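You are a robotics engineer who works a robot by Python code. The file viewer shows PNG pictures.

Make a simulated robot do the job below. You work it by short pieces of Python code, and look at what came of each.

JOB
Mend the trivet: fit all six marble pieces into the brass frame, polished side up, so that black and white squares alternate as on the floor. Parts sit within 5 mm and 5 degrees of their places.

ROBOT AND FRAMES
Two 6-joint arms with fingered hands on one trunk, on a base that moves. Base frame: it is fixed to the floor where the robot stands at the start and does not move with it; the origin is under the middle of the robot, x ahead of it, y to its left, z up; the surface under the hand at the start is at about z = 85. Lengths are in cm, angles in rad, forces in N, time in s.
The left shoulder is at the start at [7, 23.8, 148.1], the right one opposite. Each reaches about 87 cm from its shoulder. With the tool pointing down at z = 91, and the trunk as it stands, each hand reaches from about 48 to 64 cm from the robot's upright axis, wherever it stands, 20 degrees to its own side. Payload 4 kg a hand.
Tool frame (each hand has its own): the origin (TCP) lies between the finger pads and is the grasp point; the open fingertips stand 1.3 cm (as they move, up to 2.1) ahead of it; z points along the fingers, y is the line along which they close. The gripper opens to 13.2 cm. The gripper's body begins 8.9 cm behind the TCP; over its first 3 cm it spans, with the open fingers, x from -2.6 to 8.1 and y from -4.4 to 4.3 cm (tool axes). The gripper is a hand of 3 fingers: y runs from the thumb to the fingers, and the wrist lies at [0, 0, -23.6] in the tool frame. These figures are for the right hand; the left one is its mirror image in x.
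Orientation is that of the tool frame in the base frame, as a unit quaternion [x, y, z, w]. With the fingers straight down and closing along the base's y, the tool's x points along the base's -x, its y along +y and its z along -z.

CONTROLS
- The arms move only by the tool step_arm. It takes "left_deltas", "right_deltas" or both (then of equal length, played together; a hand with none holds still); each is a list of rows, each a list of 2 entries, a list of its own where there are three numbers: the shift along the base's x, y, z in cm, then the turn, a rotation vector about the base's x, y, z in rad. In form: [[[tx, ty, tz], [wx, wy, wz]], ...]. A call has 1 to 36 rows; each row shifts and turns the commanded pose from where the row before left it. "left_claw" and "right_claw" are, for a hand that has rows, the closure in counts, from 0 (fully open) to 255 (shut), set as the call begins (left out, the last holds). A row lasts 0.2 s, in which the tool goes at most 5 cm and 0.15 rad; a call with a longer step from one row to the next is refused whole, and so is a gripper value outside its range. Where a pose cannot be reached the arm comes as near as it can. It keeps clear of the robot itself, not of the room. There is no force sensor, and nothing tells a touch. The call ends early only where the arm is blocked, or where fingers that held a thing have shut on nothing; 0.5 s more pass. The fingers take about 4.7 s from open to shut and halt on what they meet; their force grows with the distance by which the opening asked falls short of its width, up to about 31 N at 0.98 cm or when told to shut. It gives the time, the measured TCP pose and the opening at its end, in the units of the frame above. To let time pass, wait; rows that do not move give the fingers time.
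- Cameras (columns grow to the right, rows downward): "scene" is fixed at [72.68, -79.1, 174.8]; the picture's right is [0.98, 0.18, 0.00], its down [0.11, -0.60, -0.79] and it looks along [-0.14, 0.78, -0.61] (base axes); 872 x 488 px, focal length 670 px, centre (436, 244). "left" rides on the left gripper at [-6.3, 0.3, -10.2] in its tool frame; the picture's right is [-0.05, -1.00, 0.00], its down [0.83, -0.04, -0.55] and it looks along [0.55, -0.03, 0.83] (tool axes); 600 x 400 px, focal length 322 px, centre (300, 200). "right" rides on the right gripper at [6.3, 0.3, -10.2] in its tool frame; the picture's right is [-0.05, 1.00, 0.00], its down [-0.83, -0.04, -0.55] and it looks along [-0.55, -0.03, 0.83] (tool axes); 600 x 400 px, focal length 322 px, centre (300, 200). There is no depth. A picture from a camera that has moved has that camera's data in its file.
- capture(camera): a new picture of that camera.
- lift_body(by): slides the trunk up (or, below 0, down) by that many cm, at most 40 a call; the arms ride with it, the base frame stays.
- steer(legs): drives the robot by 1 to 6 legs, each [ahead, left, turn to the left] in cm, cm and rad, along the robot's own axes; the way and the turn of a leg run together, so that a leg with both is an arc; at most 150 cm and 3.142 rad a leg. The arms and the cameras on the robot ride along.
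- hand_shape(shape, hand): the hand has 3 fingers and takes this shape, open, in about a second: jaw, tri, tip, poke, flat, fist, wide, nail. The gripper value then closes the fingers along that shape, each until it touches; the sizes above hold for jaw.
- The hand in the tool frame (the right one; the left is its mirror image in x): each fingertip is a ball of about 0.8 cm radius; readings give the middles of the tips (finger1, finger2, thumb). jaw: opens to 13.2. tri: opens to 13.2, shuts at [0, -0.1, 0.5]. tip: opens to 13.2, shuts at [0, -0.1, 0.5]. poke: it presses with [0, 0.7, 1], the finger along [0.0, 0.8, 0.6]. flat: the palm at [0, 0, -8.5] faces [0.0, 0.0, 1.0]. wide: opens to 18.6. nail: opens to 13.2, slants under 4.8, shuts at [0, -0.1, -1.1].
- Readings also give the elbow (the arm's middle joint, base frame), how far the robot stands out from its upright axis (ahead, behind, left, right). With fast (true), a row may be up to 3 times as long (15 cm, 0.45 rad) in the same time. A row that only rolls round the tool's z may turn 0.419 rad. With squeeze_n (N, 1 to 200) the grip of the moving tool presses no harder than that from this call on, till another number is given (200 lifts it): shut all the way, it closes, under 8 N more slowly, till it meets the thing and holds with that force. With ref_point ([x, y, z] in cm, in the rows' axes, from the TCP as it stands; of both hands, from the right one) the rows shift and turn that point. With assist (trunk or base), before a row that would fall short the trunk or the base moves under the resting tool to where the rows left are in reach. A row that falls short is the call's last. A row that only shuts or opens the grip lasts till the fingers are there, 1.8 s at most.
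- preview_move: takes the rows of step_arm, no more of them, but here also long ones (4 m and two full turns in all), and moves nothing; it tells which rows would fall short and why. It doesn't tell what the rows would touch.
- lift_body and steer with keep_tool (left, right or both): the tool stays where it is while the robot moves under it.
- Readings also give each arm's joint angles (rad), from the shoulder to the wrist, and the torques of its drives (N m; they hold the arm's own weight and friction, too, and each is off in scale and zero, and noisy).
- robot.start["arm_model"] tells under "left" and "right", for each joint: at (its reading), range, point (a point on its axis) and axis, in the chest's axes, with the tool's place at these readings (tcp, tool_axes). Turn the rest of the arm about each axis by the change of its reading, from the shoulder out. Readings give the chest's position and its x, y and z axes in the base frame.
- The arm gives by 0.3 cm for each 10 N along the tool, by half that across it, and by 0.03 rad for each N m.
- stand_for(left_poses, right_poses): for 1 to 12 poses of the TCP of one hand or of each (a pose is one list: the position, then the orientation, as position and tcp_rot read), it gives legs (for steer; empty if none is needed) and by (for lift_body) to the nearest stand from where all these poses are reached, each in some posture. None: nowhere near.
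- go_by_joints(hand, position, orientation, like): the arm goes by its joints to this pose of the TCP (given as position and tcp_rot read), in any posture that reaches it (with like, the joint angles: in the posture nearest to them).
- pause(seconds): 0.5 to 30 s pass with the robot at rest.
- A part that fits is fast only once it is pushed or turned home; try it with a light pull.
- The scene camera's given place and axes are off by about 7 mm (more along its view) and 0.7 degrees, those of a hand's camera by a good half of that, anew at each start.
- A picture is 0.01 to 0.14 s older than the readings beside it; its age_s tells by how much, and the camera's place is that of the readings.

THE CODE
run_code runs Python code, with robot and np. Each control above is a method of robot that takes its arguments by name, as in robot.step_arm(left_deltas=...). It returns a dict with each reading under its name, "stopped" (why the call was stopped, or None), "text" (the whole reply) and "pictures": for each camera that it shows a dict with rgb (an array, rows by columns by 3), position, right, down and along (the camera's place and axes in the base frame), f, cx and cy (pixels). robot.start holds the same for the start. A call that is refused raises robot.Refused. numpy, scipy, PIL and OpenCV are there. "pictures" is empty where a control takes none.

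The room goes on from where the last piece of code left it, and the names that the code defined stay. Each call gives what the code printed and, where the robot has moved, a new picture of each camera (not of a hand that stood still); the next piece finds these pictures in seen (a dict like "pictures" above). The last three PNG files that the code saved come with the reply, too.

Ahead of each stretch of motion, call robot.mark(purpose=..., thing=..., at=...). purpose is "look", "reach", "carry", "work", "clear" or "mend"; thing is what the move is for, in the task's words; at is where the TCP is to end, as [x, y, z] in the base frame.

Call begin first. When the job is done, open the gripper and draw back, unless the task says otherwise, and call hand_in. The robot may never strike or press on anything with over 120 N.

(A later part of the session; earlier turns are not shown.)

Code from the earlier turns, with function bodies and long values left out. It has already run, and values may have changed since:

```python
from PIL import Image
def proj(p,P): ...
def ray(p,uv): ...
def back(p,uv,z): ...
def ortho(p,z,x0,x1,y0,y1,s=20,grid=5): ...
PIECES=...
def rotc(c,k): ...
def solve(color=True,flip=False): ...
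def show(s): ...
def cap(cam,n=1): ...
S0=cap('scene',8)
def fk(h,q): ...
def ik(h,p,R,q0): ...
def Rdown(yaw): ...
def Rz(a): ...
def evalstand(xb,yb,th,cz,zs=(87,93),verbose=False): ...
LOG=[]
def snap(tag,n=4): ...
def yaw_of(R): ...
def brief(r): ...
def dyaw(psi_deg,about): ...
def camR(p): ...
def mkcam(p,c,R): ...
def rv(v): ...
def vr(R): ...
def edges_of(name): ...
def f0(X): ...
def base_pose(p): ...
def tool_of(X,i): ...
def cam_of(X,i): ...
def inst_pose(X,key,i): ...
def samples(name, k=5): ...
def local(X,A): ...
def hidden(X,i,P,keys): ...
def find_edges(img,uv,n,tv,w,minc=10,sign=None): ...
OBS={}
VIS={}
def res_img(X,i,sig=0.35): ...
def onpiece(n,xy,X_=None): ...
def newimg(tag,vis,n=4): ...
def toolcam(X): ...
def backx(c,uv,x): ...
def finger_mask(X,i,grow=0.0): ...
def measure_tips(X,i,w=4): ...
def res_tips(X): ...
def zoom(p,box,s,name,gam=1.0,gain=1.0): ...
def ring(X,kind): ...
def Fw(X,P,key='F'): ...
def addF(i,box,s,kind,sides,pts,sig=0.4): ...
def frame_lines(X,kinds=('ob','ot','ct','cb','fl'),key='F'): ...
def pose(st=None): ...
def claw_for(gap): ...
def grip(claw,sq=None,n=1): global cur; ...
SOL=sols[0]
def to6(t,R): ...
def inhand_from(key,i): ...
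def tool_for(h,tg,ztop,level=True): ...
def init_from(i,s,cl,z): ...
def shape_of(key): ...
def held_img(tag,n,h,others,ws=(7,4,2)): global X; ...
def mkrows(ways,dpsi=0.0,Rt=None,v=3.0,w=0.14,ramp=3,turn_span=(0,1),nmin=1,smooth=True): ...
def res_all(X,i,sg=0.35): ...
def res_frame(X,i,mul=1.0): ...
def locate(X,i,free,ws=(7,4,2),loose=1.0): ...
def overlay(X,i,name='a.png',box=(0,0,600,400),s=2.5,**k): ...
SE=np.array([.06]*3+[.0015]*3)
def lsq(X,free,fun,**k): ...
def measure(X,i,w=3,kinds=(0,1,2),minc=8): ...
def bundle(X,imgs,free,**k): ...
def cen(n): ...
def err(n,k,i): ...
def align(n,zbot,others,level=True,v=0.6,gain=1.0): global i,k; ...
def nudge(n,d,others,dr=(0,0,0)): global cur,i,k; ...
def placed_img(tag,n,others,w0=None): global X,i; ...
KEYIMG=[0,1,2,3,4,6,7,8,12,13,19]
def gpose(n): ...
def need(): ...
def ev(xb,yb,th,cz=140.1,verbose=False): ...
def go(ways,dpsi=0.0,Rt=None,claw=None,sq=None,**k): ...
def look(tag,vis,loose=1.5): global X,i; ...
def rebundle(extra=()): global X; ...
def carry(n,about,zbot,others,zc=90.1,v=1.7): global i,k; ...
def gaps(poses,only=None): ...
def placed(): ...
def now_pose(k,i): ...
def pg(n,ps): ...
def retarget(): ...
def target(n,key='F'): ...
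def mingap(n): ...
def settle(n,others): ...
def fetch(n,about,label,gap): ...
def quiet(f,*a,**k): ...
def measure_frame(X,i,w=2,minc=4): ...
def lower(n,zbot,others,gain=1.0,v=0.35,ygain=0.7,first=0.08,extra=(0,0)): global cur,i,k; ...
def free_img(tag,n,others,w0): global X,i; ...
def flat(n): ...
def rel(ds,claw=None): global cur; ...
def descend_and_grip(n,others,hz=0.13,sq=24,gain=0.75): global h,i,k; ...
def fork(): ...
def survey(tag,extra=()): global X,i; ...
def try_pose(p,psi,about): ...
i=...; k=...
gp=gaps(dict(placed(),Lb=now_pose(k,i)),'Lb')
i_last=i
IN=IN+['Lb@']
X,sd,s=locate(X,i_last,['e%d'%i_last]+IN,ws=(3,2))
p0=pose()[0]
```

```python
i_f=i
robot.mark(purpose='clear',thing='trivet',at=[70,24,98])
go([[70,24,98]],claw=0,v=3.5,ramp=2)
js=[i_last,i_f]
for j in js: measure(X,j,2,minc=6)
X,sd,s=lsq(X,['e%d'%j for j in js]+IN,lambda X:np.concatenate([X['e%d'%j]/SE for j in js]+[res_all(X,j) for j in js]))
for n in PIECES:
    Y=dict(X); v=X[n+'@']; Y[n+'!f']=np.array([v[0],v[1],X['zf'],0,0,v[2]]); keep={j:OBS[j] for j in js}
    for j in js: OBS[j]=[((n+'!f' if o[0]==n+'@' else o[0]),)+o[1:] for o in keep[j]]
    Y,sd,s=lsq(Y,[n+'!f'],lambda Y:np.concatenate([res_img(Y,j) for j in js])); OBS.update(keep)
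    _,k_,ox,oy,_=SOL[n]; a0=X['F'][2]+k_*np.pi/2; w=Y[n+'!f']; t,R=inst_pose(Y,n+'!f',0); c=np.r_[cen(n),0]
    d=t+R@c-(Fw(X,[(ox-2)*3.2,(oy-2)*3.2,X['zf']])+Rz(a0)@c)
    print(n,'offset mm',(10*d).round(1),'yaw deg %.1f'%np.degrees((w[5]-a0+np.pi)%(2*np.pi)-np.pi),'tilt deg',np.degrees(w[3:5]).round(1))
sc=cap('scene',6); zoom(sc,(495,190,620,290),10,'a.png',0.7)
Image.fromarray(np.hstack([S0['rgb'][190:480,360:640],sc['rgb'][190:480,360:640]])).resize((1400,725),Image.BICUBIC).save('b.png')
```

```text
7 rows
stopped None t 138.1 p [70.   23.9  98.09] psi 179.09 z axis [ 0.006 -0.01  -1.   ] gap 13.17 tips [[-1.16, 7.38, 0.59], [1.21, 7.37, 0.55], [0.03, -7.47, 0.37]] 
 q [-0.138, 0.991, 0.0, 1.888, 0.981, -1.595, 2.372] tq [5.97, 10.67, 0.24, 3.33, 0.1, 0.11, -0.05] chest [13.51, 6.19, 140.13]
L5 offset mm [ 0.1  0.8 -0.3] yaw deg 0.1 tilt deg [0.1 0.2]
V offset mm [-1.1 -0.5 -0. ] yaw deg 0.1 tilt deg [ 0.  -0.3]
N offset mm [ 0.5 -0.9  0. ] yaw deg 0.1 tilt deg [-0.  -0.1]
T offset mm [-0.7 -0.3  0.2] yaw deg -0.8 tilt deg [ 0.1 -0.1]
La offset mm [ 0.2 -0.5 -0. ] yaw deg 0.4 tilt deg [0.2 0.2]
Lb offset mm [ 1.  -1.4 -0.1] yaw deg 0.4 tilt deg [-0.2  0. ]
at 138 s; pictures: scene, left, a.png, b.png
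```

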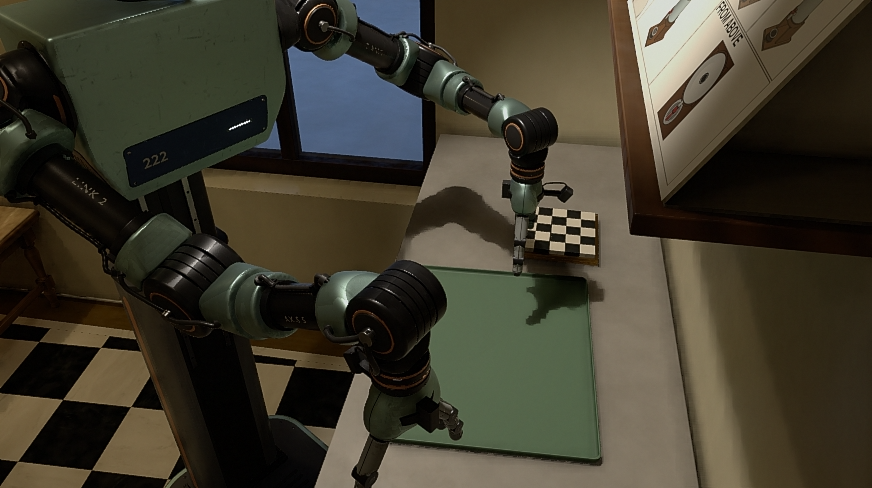

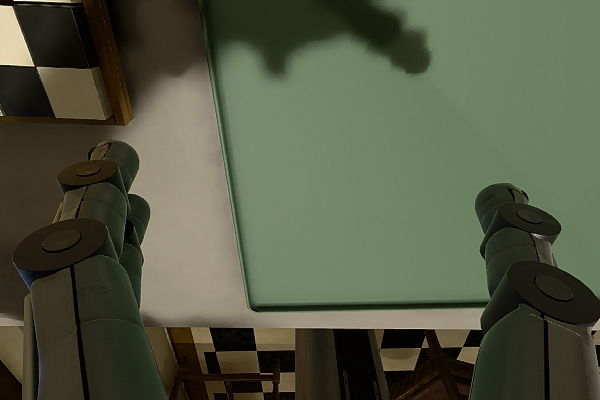

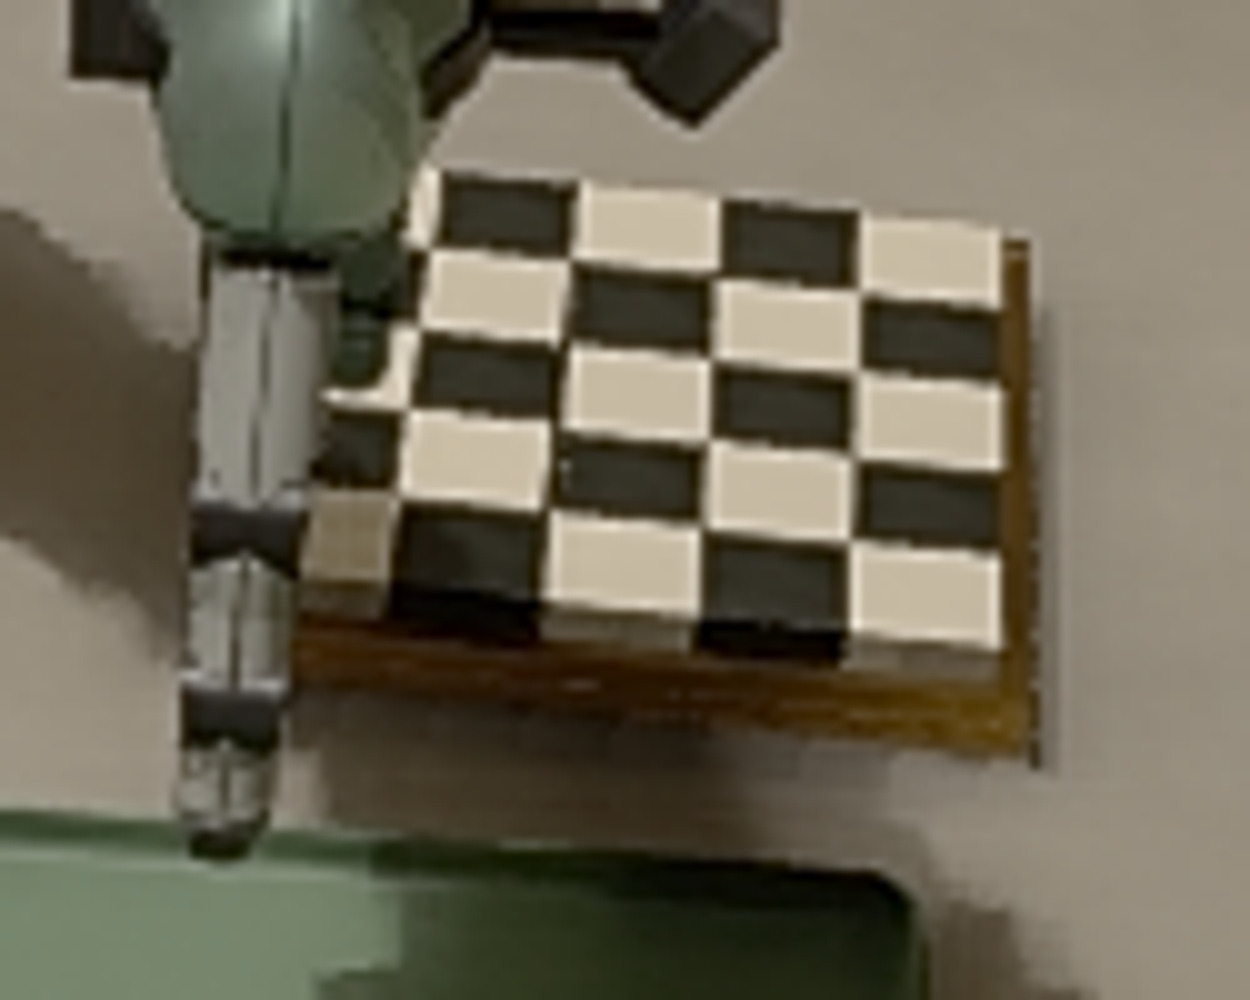

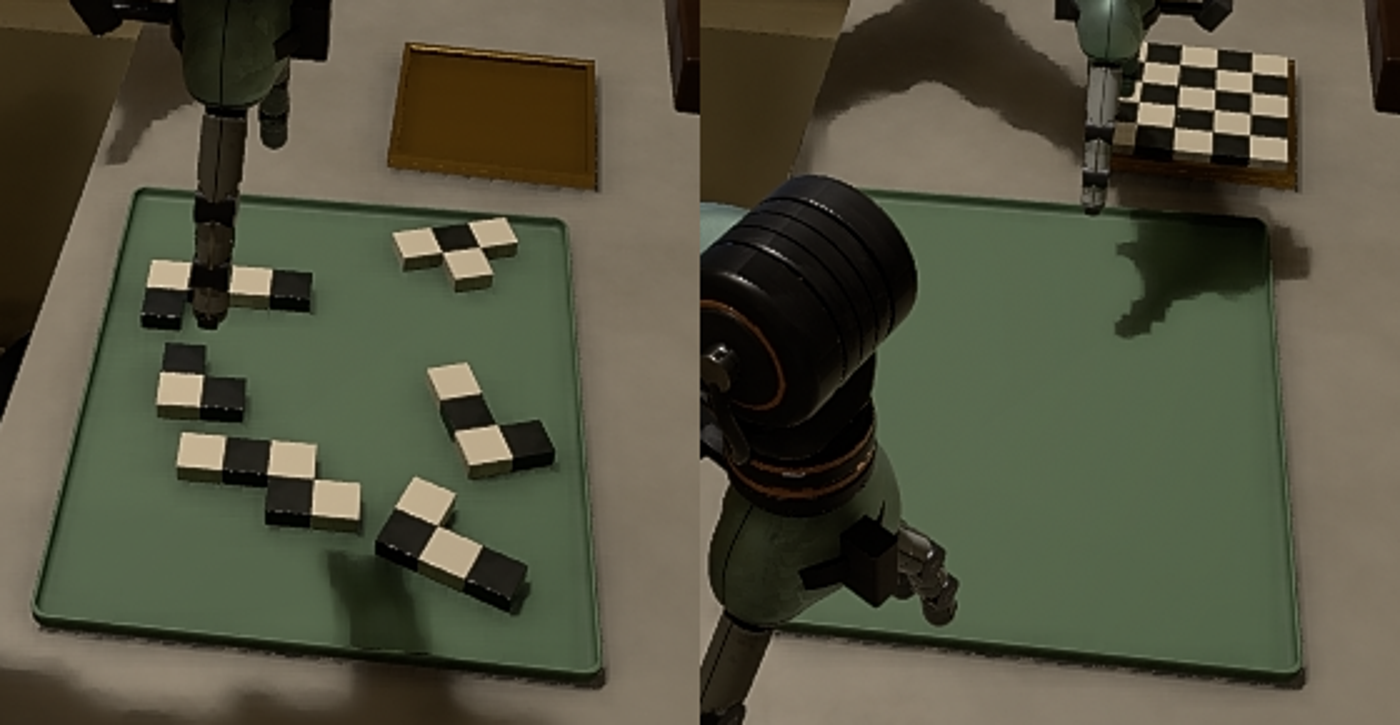

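Request:
hand_in()

```text
Handed in.
```

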